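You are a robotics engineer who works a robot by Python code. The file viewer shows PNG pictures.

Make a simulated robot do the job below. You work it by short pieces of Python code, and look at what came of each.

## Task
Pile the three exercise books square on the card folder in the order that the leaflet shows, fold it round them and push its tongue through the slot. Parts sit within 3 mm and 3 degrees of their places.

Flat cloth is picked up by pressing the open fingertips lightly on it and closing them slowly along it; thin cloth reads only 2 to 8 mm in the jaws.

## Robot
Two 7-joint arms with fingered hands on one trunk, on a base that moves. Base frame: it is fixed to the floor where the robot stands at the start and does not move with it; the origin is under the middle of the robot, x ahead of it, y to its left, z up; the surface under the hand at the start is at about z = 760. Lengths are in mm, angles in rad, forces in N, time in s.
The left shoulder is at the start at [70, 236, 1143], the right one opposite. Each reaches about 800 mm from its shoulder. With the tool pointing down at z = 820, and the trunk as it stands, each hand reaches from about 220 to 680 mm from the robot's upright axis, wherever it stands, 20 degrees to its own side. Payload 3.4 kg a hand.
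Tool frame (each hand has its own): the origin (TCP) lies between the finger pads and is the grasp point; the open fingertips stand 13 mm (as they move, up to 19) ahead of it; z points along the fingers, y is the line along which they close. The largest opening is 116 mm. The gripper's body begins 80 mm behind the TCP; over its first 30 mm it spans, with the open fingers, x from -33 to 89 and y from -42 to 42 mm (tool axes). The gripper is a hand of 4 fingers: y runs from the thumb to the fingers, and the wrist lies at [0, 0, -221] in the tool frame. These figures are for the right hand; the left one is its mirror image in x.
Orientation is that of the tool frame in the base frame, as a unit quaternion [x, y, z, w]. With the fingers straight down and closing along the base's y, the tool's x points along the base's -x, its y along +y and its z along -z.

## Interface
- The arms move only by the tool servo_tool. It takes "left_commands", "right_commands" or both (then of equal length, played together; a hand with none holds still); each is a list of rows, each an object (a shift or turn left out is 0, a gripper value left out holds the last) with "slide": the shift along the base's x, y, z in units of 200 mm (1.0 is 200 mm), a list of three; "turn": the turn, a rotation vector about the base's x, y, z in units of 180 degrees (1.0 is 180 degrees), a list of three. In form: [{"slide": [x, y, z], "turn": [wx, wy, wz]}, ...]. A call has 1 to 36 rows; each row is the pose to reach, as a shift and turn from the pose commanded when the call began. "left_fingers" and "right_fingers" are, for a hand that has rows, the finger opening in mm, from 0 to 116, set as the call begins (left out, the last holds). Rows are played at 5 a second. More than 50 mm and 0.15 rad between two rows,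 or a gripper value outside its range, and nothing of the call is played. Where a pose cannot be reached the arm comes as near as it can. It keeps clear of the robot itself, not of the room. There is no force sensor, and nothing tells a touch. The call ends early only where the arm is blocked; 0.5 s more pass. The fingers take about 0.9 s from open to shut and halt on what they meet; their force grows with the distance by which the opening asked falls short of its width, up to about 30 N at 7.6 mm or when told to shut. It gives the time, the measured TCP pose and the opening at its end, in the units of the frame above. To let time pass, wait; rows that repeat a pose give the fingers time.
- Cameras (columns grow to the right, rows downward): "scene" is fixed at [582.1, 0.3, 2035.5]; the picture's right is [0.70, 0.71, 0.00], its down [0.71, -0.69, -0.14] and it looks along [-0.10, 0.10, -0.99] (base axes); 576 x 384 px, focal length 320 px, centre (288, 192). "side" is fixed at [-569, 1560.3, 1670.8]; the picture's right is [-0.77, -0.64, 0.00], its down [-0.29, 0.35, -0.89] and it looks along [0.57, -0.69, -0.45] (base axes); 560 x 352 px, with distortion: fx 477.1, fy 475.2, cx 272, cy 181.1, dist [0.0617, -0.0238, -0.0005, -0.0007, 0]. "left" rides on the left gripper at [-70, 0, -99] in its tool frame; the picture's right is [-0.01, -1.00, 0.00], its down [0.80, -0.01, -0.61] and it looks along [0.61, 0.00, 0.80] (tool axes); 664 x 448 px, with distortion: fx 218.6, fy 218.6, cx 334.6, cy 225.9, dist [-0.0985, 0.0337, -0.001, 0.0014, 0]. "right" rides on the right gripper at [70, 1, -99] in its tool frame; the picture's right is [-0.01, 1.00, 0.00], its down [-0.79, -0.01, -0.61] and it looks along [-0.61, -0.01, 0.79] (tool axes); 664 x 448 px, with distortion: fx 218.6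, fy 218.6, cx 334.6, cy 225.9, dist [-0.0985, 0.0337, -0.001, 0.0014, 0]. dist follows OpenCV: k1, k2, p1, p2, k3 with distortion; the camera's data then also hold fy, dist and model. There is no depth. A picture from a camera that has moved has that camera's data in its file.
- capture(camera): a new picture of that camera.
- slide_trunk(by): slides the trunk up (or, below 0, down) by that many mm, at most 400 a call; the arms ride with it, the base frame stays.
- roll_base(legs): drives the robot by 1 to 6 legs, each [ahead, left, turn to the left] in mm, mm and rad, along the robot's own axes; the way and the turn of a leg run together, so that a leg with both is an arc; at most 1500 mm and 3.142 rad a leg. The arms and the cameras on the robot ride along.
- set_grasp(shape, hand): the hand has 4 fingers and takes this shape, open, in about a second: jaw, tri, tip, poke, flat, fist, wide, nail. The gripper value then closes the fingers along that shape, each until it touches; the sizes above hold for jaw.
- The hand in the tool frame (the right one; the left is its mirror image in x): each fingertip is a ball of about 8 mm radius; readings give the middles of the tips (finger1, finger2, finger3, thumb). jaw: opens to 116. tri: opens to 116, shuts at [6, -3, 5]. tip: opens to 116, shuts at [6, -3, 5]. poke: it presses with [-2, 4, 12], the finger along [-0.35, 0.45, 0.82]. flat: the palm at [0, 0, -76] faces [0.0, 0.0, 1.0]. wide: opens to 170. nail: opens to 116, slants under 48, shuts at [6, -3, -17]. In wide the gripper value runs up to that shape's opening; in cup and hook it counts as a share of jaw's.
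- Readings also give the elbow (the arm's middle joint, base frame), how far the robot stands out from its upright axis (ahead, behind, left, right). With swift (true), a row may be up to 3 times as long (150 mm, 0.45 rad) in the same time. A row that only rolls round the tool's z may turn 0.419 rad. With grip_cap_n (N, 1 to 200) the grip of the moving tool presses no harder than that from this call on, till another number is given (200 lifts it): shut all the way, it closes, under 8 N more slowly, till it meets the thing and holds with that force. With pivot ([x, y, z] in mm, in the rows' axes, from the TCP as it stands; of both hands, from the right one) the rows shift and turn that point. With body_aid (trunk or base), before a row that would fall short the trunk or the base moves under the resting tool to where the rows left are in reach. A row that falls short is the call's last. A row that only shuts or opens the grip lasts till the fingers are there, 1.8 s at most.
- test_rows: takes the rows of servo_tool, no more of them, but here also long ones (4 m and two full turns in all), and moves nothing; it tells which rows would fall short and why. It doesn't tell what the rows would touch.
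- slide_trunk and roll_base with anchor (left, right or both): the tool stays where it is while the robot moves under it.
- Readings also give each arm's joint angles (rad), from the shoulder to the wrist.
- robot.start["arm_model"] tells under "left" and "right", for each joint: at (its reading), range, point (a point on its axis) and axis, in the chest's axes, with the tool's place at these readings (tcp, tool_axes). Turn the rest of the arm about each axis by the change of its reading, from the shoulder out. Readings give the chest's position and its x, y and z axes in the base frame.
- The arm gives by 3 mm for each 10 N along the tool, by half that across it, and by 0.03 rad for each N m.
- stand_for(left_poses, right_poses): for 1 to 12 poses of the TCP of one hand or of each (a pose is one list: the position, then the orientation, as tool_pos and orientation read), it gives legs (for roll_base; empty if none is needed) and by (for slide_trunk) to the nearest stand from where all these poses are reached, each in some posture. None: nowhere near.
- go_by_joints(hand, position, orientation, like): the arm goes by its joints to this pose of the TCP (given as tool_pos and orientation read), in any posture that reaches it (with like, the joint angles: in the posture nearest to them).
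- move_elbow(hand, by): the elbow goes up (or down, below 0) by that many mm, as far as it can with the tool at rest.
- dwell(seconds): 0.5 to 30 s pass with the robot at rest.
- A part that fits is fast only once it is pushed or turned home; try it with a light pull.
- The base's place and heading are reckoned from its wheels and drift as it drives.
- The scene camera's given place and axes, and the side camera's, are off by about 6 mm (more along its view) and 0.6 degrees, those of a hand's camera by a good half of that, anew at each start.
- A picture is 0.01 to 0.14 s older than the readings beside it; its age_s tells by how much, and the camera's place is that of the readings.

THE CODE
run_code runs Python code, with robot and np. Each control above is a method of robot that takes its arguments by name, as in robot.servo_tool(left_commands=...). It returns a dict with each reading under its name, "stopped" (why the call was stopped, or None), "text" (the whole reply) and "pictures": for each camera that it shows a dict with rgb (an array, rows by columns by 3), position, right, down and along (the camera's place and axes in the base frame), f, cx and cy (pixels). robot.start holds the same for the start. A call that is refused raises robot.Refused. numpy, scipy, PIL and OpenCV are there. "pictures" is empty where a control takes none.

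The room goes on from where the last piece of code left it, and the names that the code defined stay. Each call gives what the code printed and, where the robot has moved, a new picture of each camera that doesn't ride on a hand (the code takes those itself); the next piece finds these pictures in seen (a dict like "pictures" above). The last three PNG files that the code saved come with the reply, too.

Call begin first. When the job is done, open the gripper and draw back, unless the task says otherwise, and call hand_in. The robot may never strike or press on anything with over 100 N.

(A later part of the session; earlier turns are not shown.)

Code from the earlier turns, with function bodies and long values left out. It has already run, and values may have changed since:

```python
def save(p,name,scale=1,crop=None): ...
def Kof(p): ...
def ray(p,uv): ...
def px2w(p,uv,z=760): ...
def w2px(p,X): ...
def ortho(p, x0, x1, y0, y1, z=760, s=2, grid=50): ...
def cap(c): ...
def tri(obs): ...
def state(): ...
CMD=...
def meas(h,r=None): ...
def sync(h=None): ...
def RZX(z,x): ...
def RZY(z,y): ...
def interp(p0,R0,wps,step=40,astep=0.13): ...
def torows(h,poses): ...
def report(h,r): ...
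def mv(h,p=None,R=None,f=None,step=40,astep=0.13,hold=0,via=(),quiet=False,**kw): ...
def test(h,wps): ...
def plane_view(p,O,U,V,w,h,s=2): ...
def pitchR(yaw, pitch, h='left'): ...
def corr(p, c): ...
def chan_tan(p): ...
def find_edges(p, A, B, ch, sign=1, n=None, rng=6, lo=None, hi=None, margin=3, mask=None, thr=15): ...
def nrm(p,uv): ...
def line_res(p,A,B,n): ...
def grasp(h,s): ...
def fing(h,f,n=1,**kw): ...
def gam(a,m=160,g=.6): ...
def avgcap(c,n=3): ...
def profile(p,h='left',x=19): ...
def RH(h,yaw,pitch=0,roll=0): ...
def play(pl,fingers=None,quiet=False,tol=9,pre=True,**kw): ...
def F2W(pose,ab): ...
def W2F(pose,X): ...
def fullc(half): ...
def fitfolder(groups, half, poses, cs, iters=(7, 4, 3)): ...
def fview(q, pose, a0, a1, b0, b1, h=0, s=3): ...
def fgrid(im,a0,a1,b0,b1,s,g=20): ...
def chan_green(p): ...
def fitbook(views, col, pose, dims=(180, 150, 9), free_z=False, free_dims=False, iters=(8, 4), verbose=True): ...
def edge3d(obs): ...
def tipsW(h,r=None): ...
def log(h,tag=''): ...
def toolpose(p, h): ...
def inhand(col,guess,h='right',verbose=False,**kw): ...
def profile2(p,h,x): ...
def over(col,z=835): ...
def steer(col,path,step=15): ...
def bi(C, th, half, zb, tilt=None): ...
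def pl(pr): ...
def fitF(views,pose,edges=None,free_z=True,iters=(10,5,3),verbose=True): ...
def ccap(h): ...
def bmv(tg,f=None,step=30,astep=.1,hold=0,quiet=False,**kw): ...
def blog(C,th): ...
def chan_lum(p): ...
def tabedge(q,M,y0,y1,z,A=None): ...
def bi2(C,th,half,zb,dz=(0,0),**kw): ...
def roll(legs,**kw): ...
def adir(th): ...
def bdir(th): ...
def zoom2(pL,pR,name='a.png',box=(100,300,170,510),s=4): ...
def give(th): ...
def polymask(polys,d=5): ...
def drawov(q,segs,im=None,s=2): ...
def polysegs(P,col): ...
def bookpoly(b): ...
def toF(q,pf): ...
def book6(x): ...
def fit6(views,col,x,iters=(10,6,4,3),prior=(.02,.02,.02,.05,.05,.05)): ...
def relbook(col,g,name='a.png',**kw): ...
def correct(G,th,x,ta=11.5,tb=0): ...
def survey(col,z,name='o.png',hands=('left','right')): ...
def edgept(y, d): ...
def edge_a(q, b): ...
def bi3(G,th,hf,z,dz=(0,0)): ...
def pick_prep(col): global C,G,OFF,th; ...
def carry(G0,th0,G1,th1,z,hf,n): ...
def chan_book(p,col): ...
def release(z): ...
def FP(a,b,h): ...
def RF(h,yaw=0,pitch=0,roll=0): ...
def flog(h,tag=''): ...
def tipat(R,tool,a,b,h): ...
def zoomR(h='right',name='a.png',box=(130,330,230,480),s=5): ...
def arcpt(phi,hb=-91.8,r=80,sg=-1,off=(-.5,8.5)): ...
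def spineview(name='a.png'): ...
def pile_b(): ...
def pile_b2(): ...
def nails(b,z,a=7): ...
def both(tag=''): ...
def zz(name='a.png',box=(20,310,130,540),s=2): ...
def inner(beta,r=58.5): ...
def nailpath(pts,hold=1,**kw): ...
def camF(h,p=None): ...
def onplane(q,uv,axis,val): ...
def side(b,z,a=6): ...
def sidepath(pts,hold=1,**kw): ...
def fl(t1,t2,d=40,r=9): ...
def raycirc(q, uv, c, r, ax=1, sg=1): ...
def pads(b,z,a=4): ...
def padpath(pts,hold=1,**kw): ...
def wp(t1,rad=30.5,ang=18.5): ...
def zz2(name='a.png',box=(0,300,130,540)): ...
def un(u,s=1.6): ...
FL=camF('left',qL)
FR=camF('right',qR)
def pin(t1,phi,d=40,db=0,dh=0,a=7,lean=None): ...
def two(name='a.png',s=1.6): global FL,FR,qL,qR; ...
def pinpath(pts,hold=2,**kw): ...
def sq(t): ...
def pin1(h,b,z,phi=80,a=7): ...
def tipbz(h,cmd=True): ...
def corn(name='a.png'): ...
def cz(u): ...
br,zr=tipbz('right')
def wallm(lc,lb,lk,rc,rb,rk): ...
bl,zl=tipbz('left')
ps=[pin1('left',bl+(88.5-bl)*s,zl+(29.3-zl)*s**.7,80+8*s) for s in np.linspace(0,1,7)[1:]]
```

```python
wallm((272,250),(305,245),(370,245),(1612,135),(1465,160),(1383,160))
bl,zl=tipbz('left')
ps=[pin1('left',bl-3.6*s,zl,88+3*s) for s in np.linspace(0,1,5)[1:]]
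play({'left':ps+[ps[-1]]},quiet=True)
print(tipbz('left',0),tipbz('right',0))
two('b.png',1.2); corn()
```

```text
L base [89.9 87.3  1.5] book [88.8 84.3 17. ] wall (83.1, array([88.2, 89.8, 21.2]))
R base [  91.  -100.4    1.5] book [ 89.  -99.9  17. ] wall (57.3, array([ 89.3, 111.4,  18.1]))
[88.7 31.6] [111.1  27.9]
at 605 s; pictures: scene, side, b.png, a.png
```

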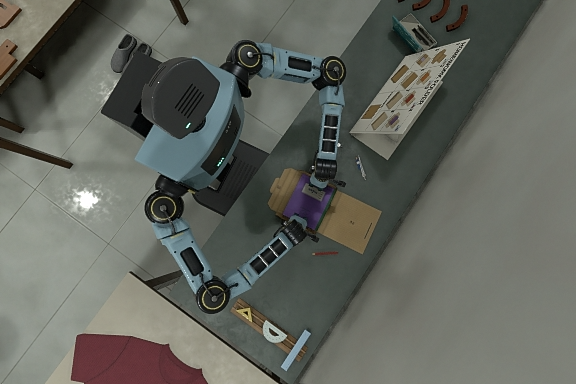

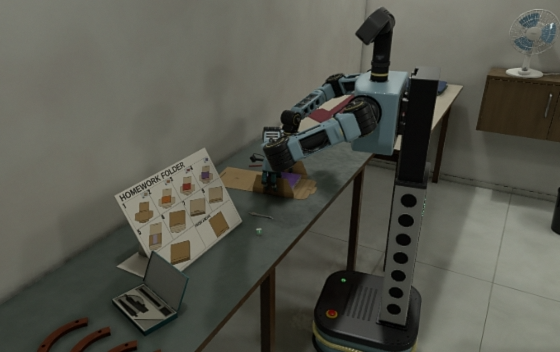

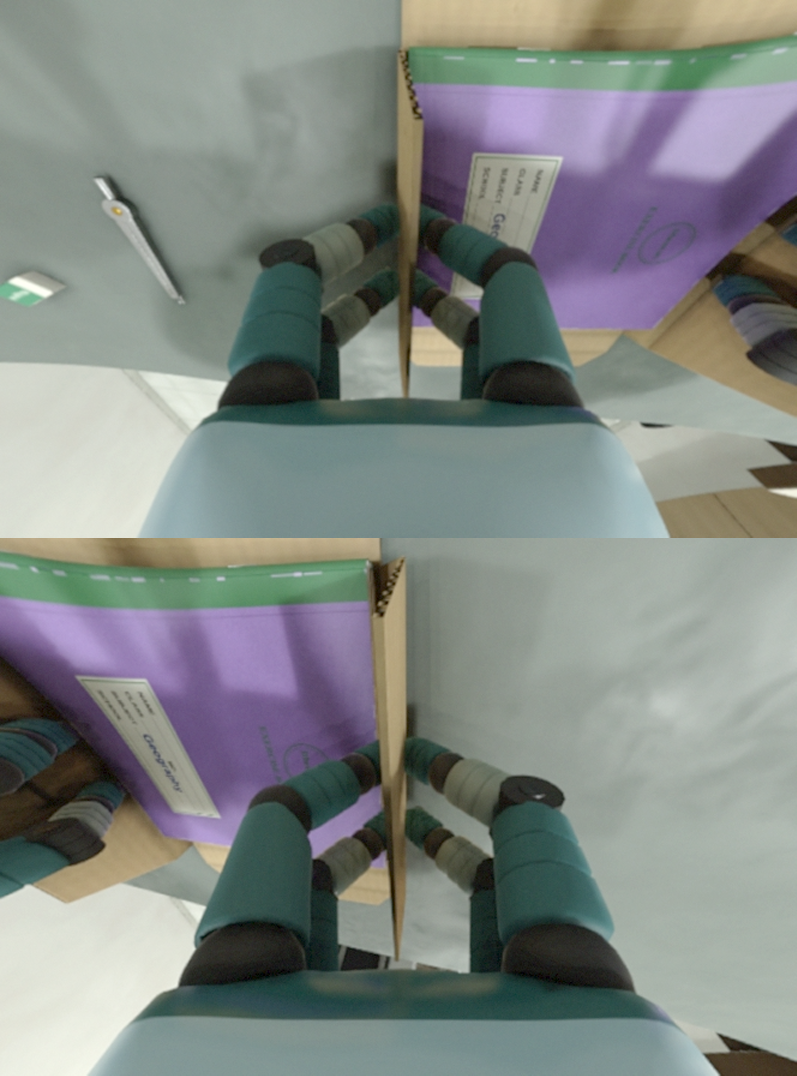

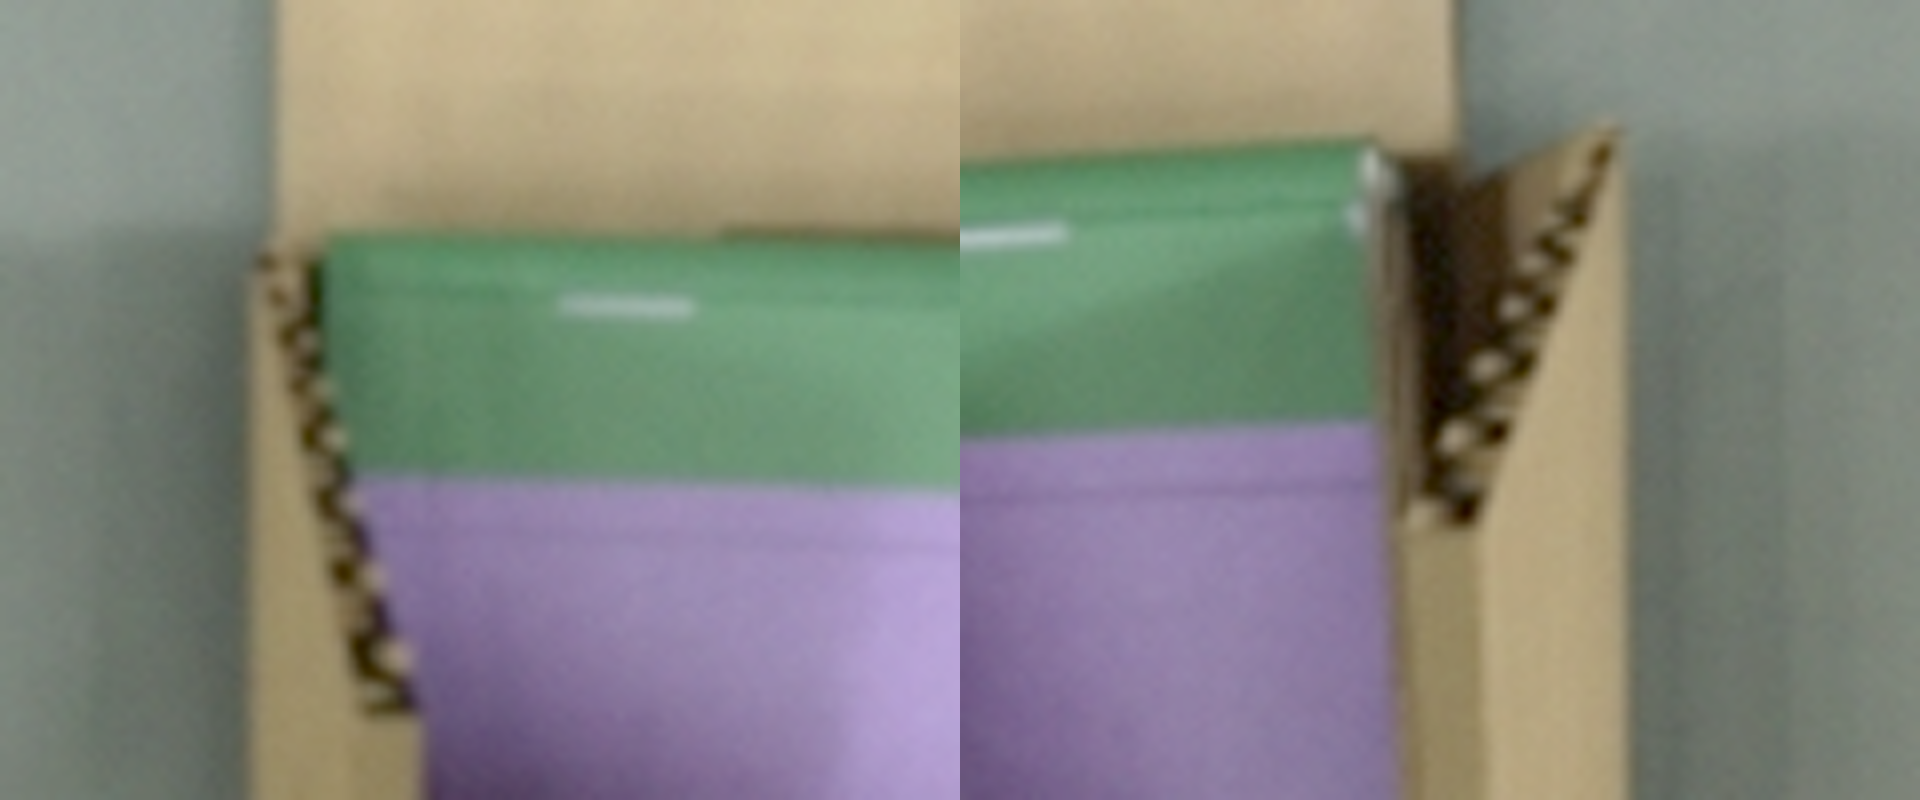

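```python
bl,zl=tipbz('left')
ps=[pin1('left',bl-1.3*s,zl,91+1*s) for s in (.5,1)]
play({'left':ps+[ps[-1]]*10},quiet=True)
print(tipbz('left',0),tipbz('right',0))
two('b.png',1.2); corn()
```

```text
[84.9 30.8] [111.1  27.8]
at 608 s; pictures: scene, side, b.png, a.png
```

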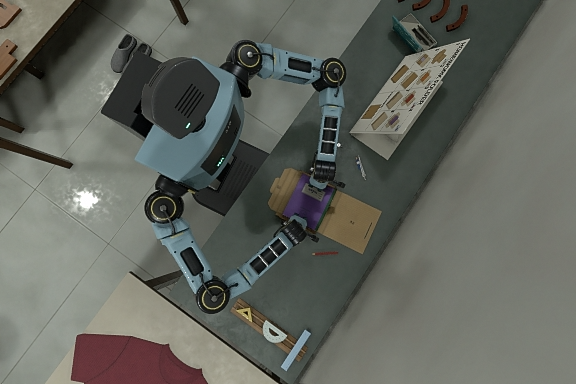

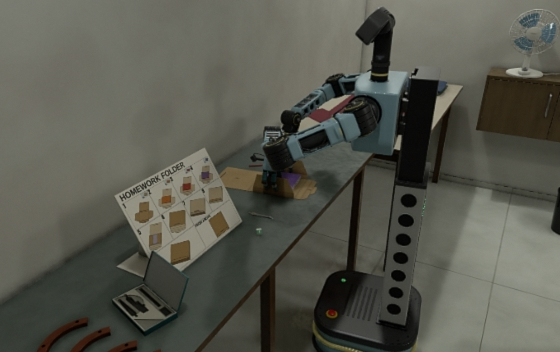

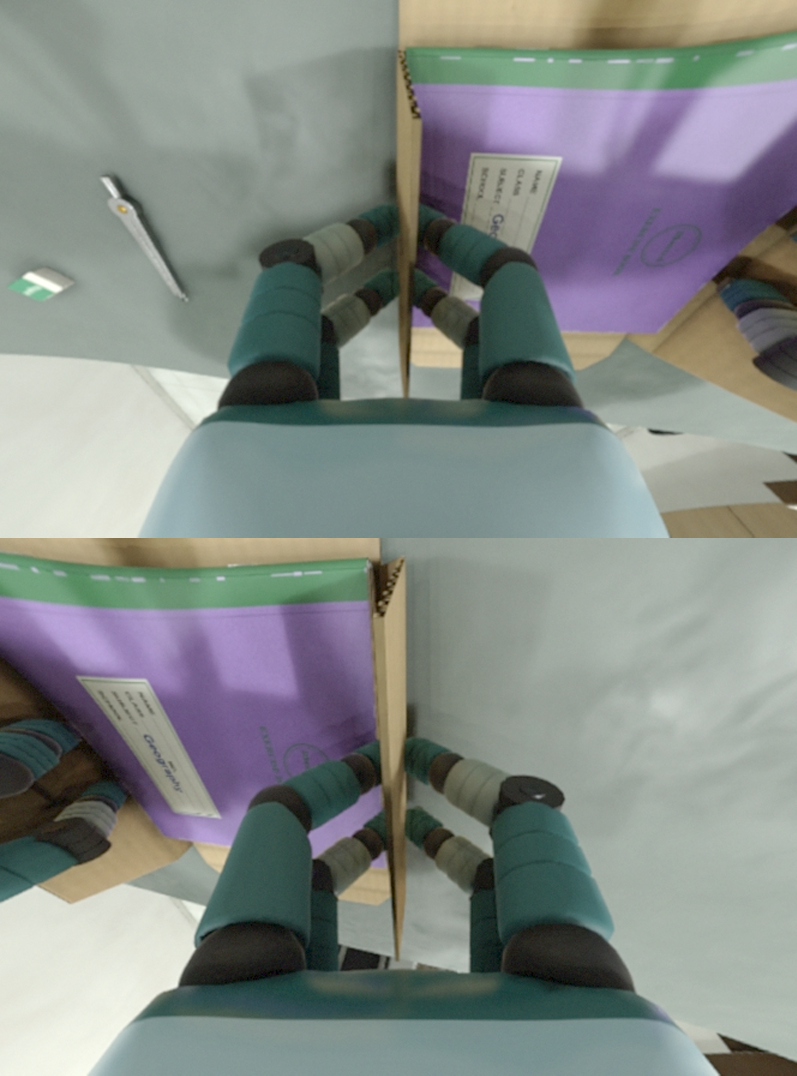

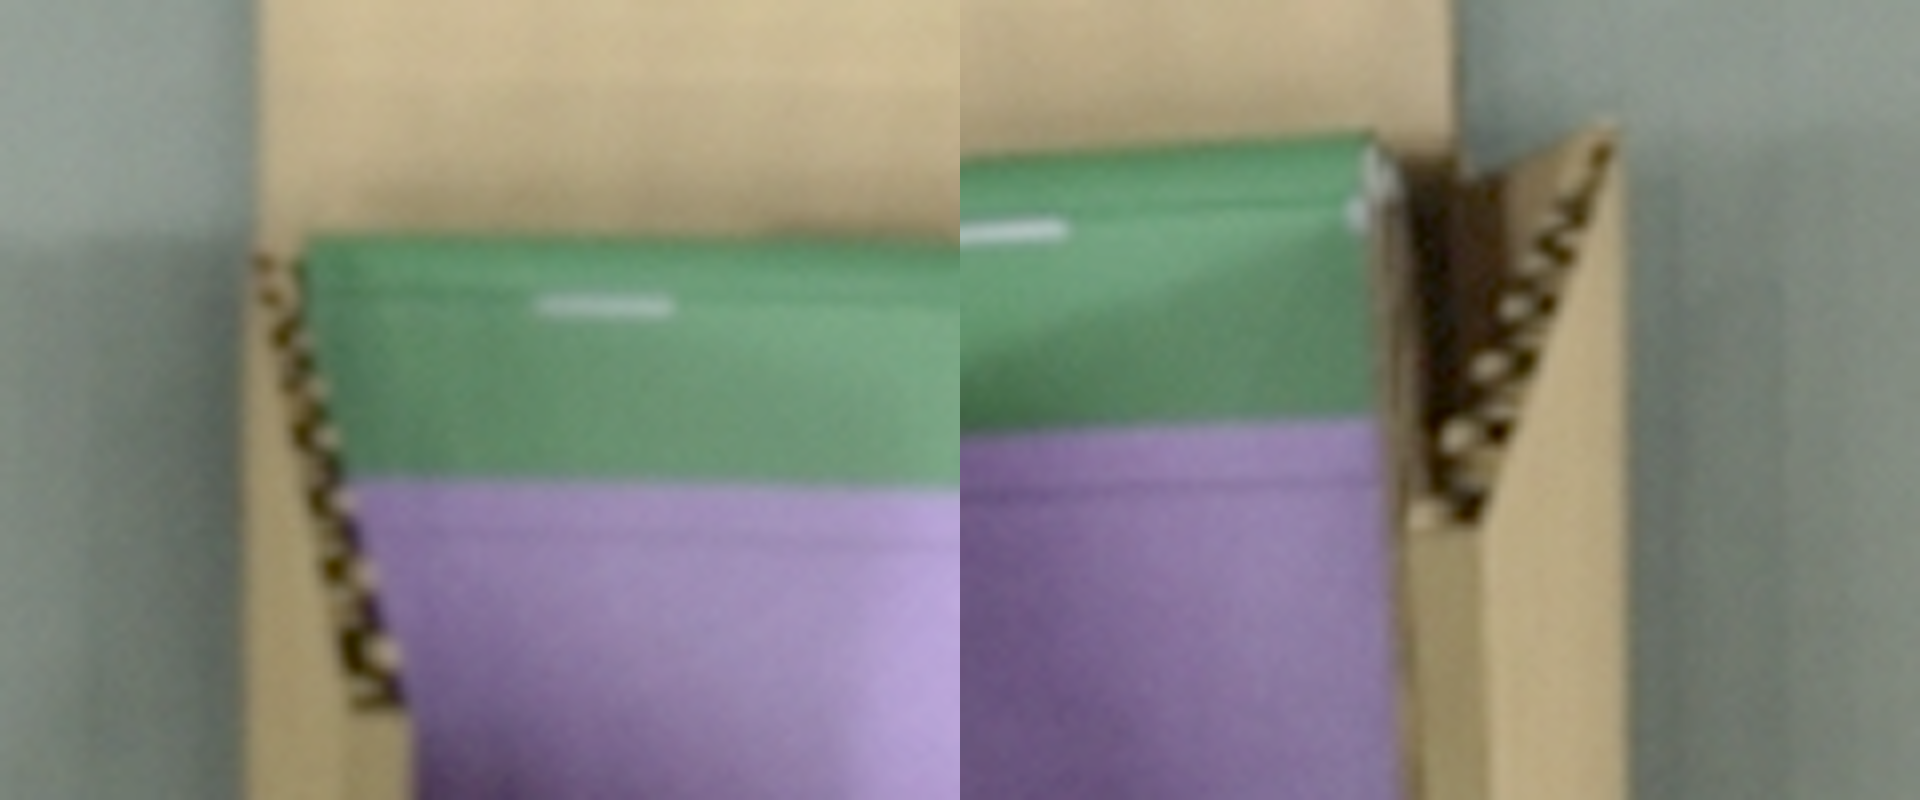

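```python
bl,zl=tipbz('left'); br,zr=tipbz('right'); print(bl,zl,br,zr)
ps=[pin1('left',bl+(98.5-bl)*s,zl+(22.0-zl)*(.5*s+.5*s*s),92-12*s) for s in np.linspace(0,1,9)[1:]]
play({'left':ps+[ps[-1]]},quiet=True)
print(tipbz('left',0),tipbz('right',0))
two('b.png',1.2); corn('c.png')
ps=[pin1('right',br+(102-br)*s,zr+(28.6-zr)*s**.6,80+6*s) for s in np.linspace(0,1,7)[1:]]
play({'right':ps+[ps[-1]]},quiet=True)
print(tipbz('left',0),tipbz('right',0))
two('b.png',1.2); corn()
```

```text
83.6 29.299999999999955 107.22486987892354 23.664364570739508
[100.3  26.5] [110.9  27.7]
[100.6  26.3] [103.7  31.5]
at 612 s; pictures: scene, side, c.png, b.png, a.png
```

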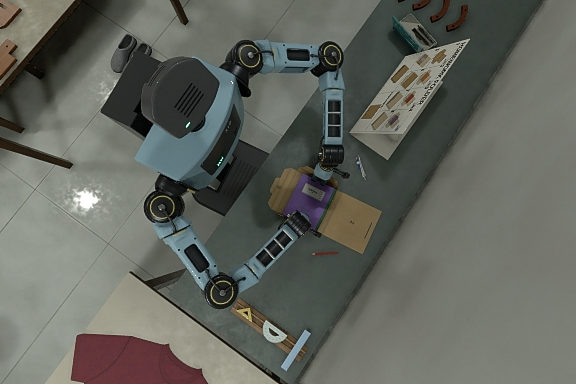

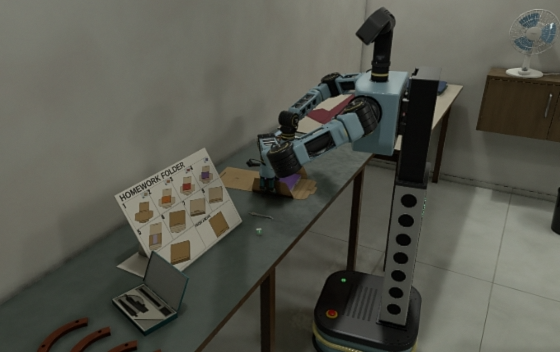

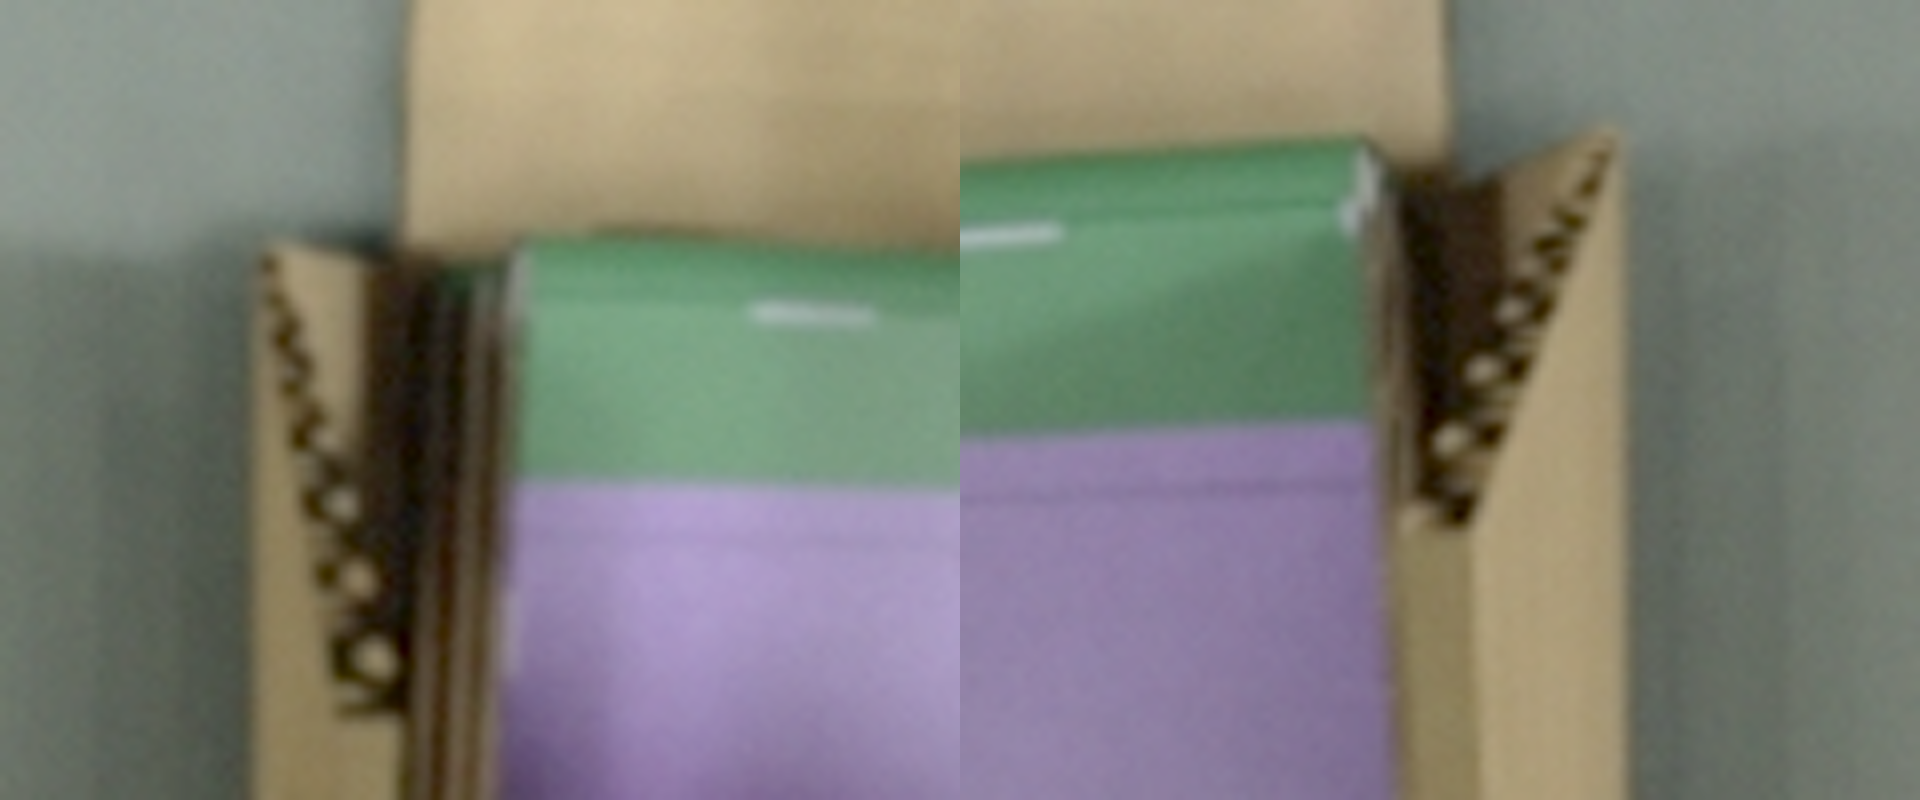

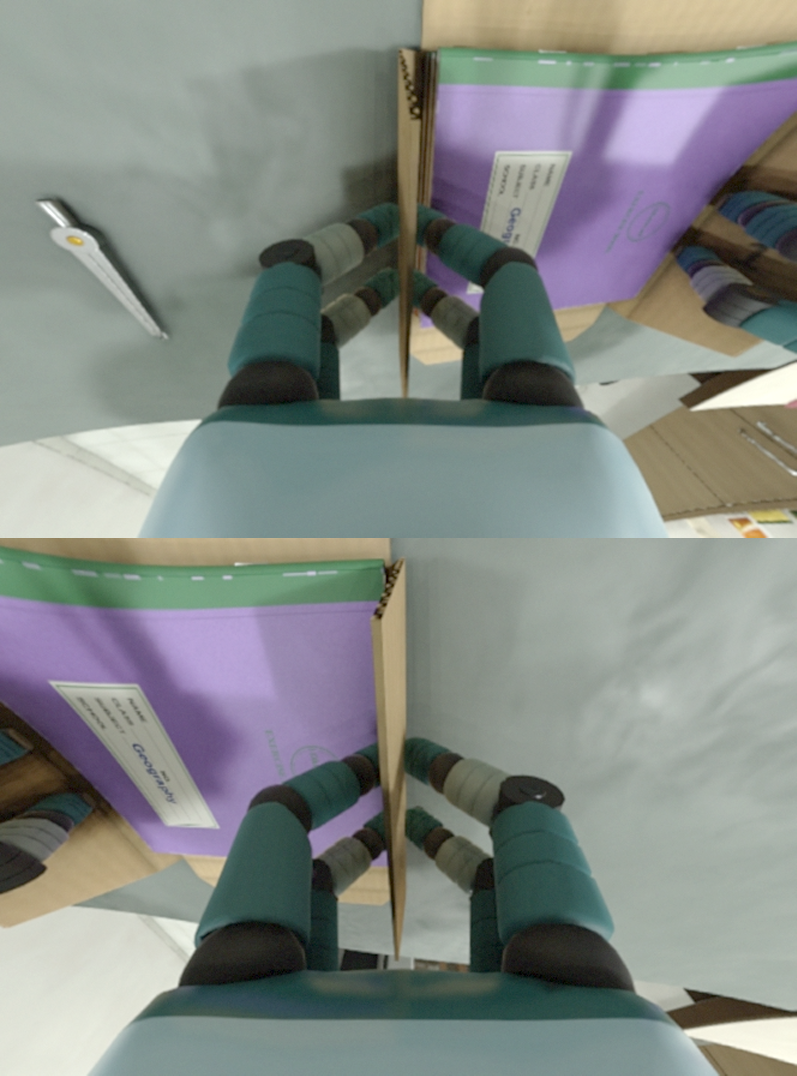

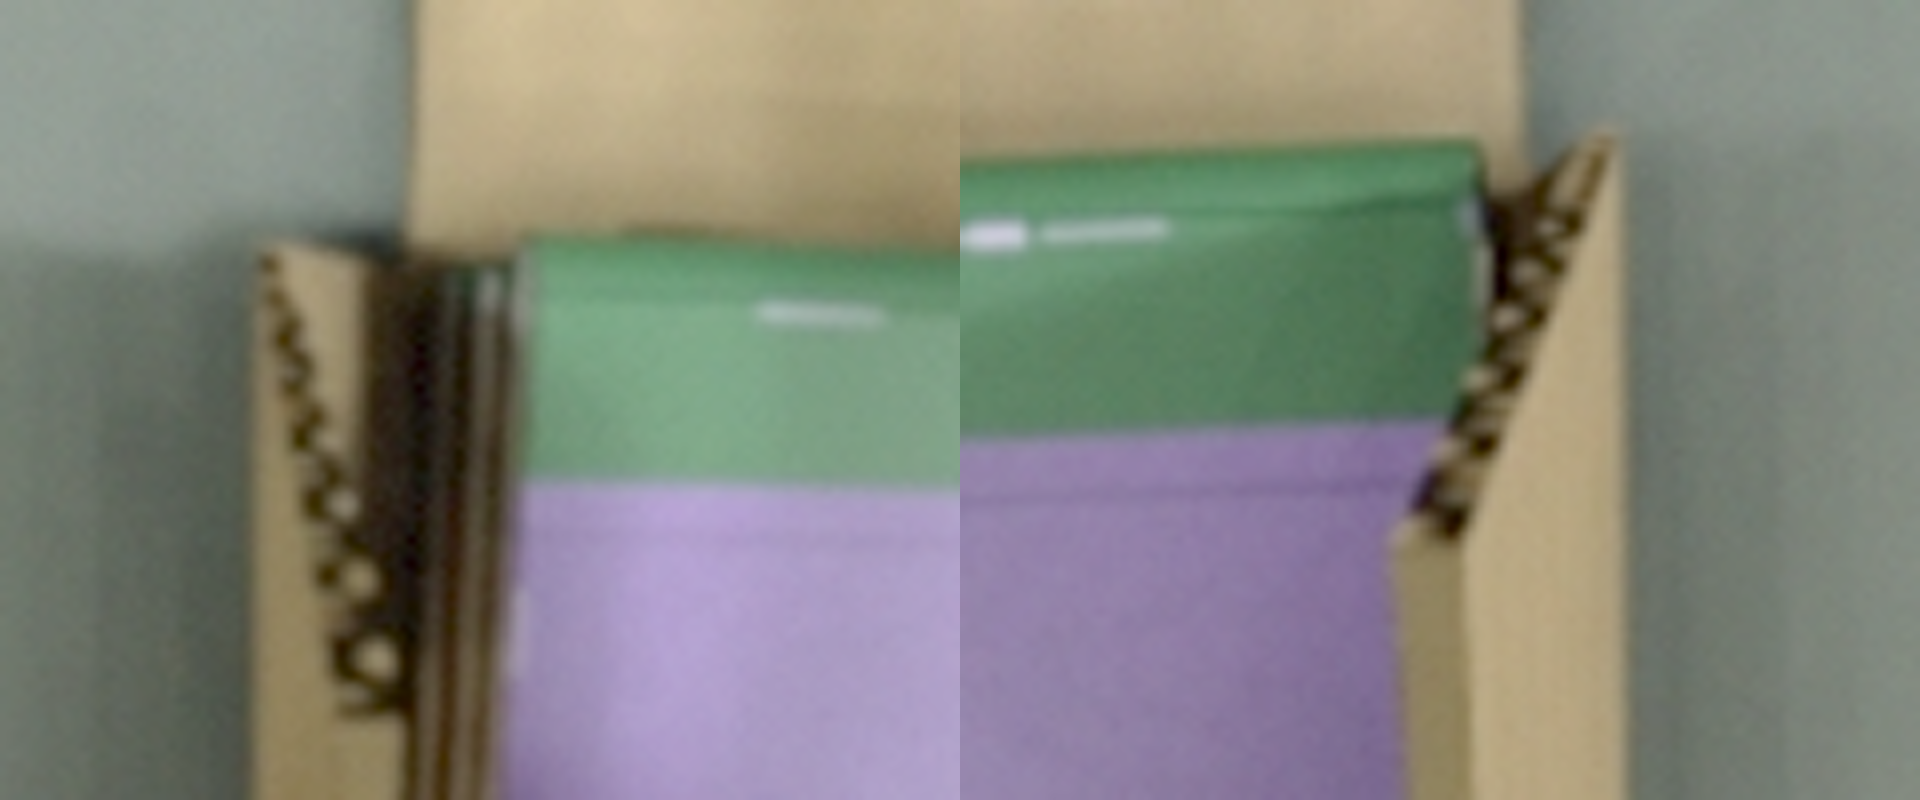

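```python
wallm((268,250),(412,245),(520,245),(1603,140),(1525,170),(1485,160))
br,zr=tipbz('right')
ps=[pin1('right',br-5.2*s,zr+.9*s,86+5*s) for s in np.linspace(0,1,6)[1:]]
play({'right':ps+[ps[-1]]*2},quiet=True)
print(tipbz('left',0),tipbz('right',0))
two('b.png',1.2); corn()
```

```text
L base [90.6 87.5  1.5] book [89.5 85.  17. ] wall (55.5, array([88.9, 99.1, 17.7]))
R base [ 91.6 -99.2   1.5] book [ 90.  -98.8  17. ] wall (73.7, array([ 90.1, 104.9,  20.5]))
[100.6  26.2] [99.2 31.5]
at 613 s; pictures: scene, side, b.png, a.png
```

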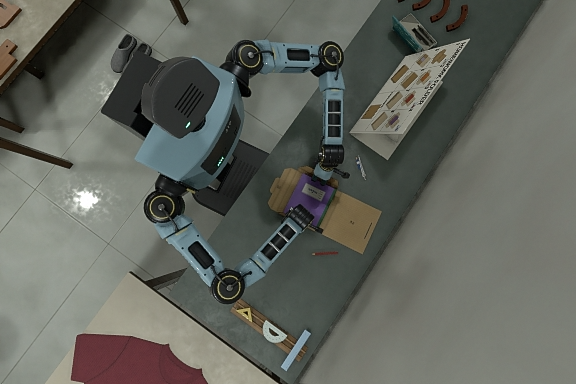

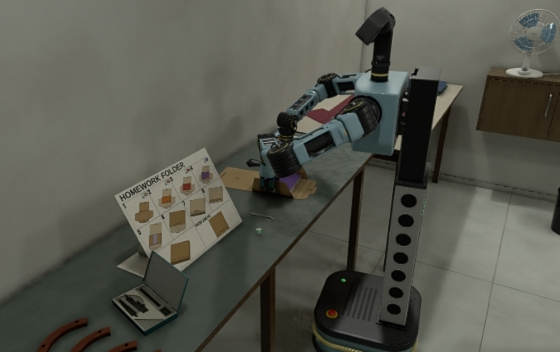

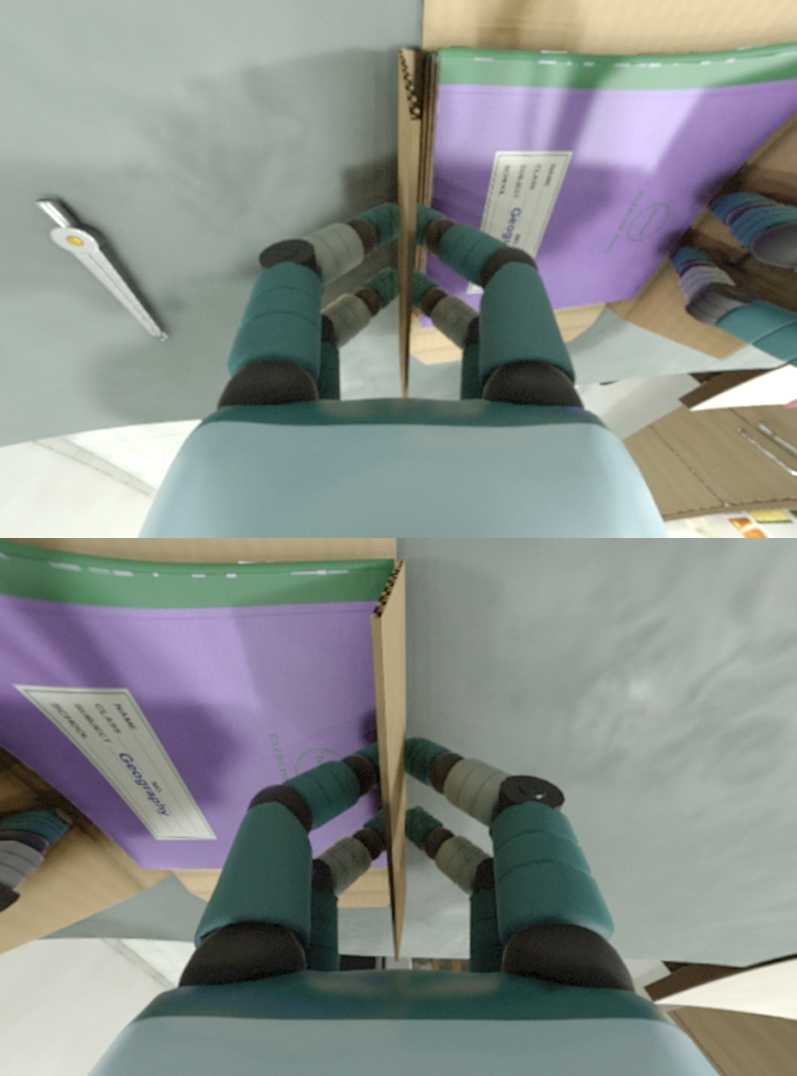

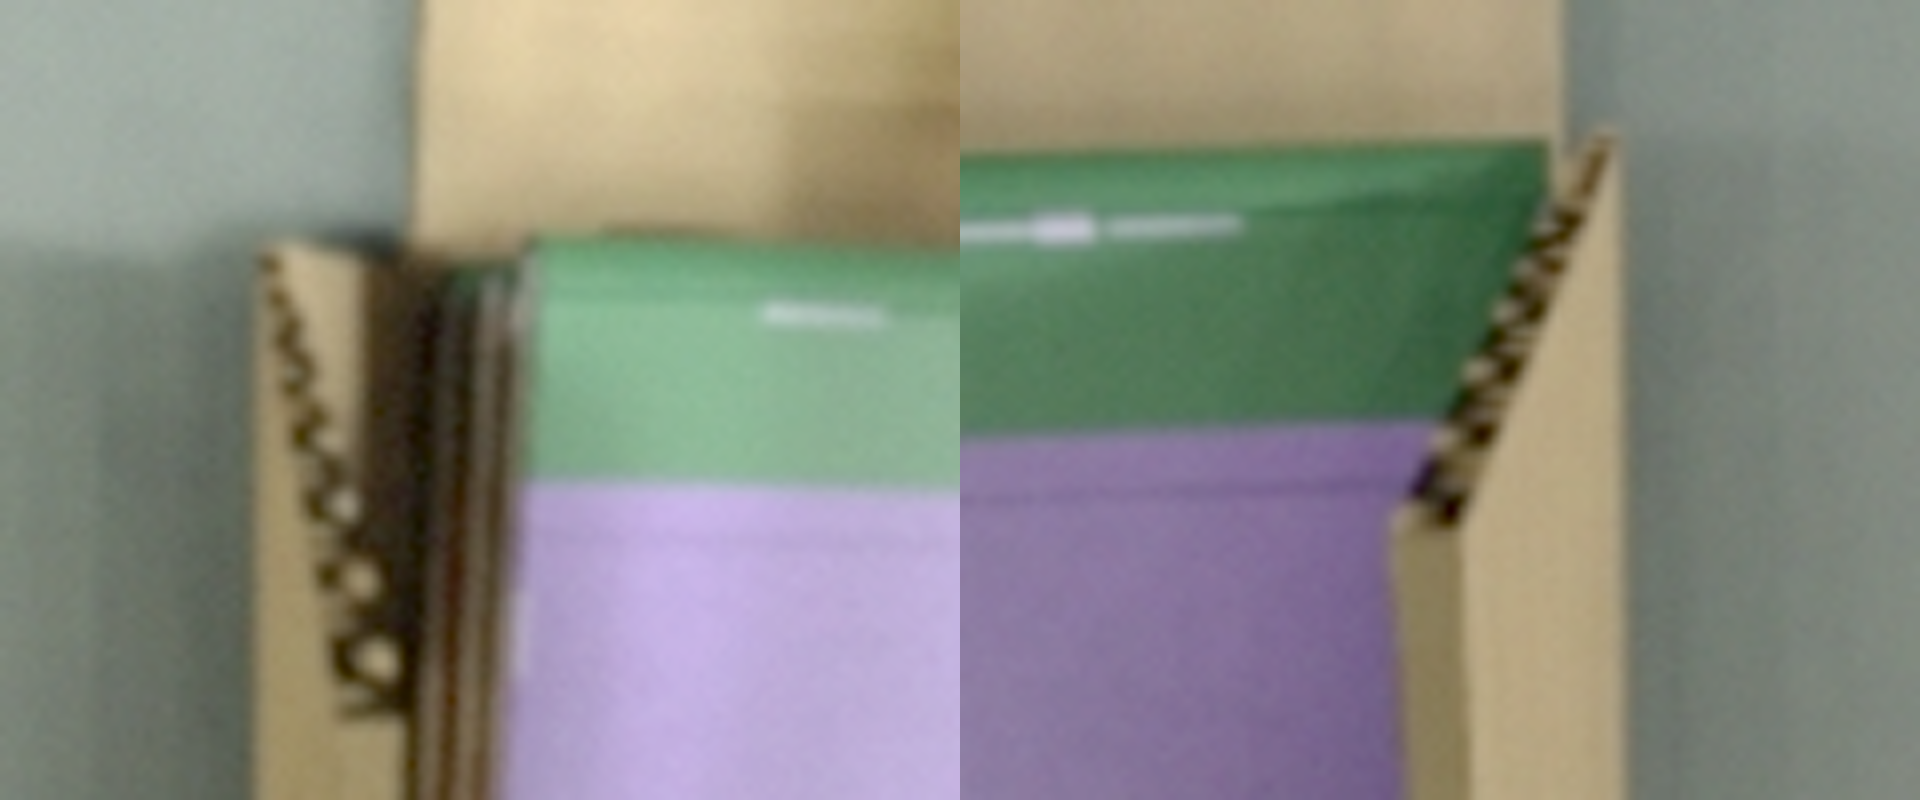

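```python
br,zr=tipbz('right')
ps=[pin1('right',br-2.8*s,zr,91+1*s) for s in (.33,.66,1)]
play({'right':ps+[ps[-1]]*9},quiet=True)
print(tipbz('left',0),tipbz('right',0))
two('b.png',1.2); corn()
```

```text
[100.7  26.2] [94.9 31.6]
at 616 s; pictures: scene, side, b.png, a.png
```

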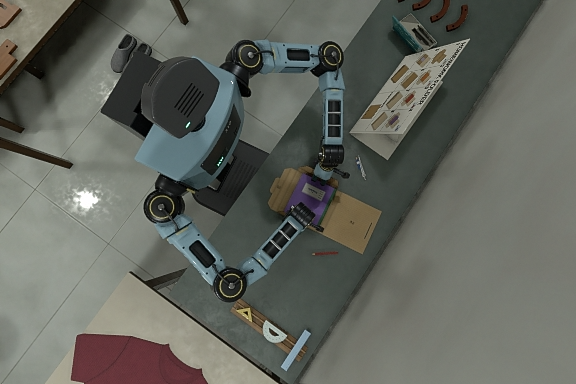

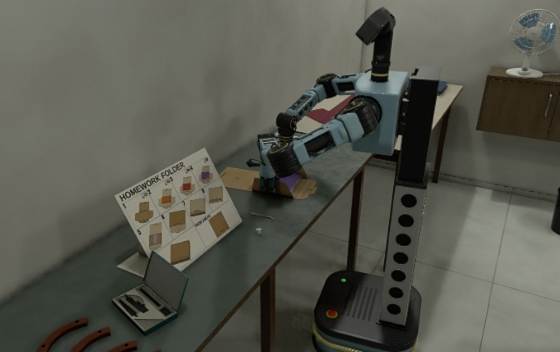

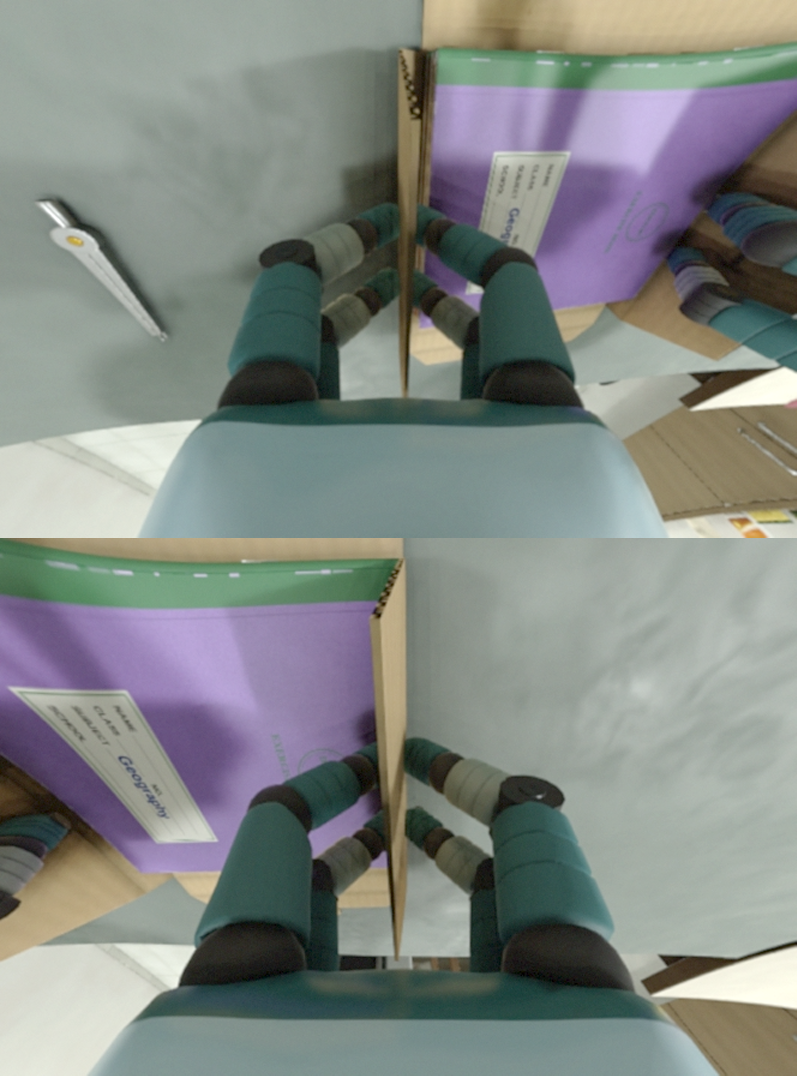

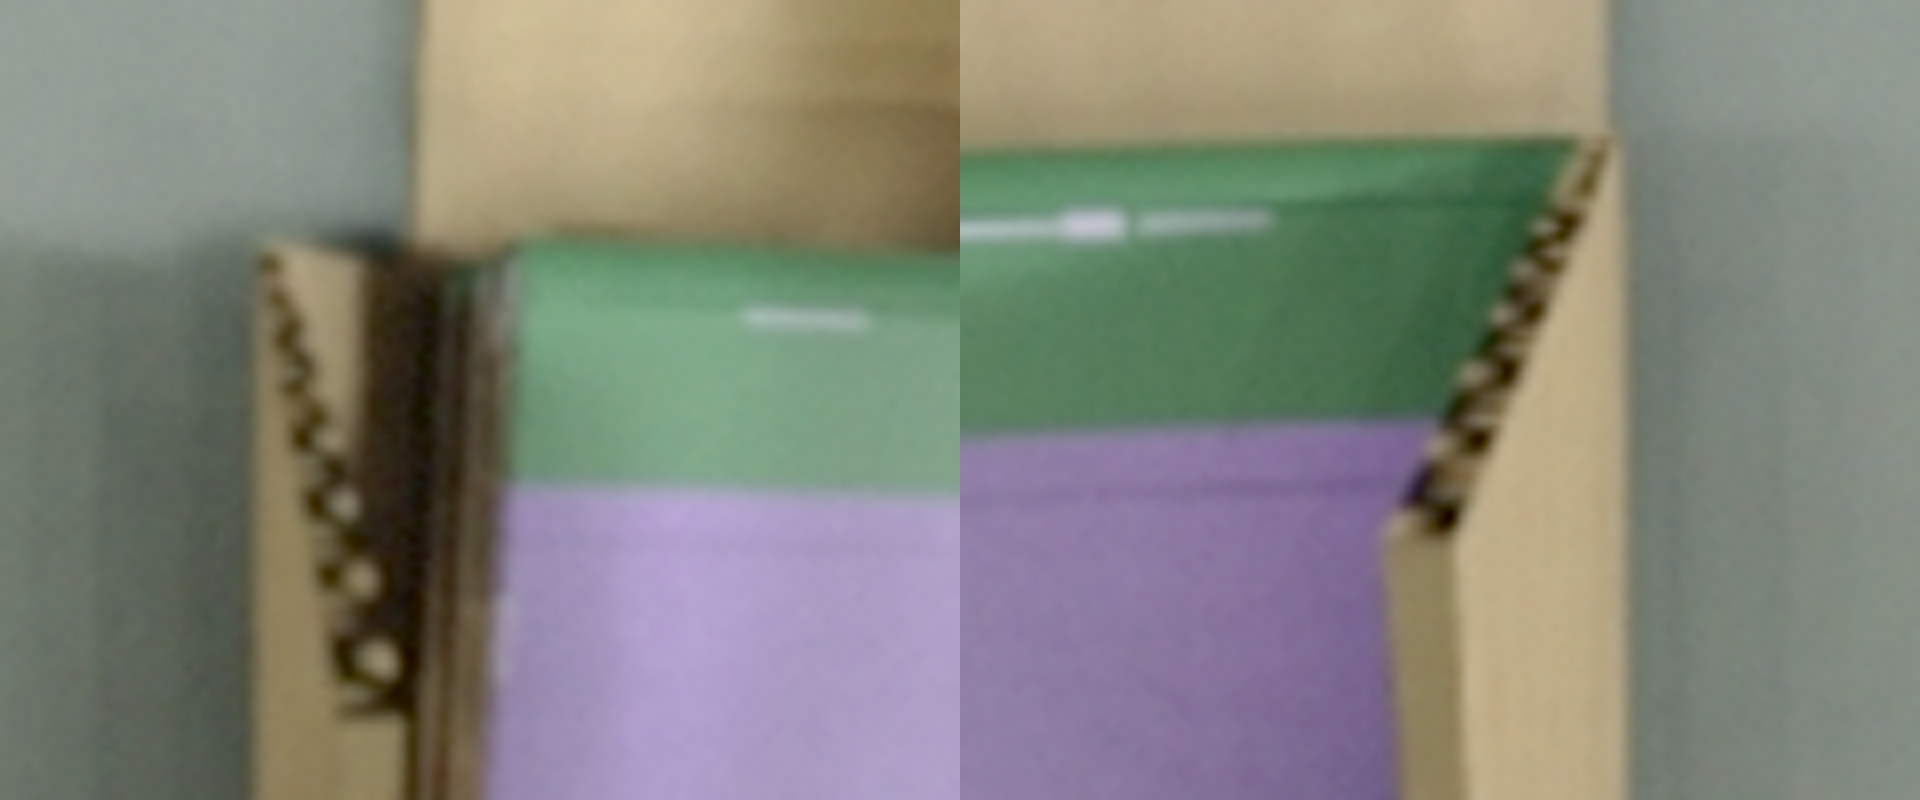

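```python
bl,zl=tipbz('left'); br,zr=tipbz('right')
S=np.linspace(0,1,8)[1:]
pr=[pin1('right',br+(108-br)*s,zr+(27.8-zr)*s*s,92-7*s) for s in S]
pl_=[pin1('left',bl+(97.5-bl)*s,zl+(27.0-zl)*s,80+5*s) for s in S]
play({'left':pl_+[pl_[-1]],'right':pr+[pr[-1]]},quiet=True)
print(tipbz('left',0),tipbz('right',0))
two('b.png',1.2); corn('c.png')
play({h:[CMD[h]]*4 for h in CMD},{h:40 for h in CMD},quiet=True,grip_cap_n=200)
both()
two('b.png',1.4); corn()
```

```text
[97.2 28.5] [109.   29.6]
 left tcp [ 8.2 97.7 33. ] err [ 1.2 -0.2  1. ] w 39.7 tips [ 26.8 125.7  25.1] [-10.8 124.9  26.9] [-10.5  70.7  31.6] [26.7 69.1 31.4]
 right tcp [   7.5 -109.7   34.8] err [ 0.5 -1.3  2. ] w 40.1 tips [  26.7 -137.6   27.5] [ -11.7 -137.6   27.9] [-11.7 -81.5  33. ] [ 24.8 -81.7  33.4]
at 619 s; pictures: scene, side, c.png, b.png, a.png
```

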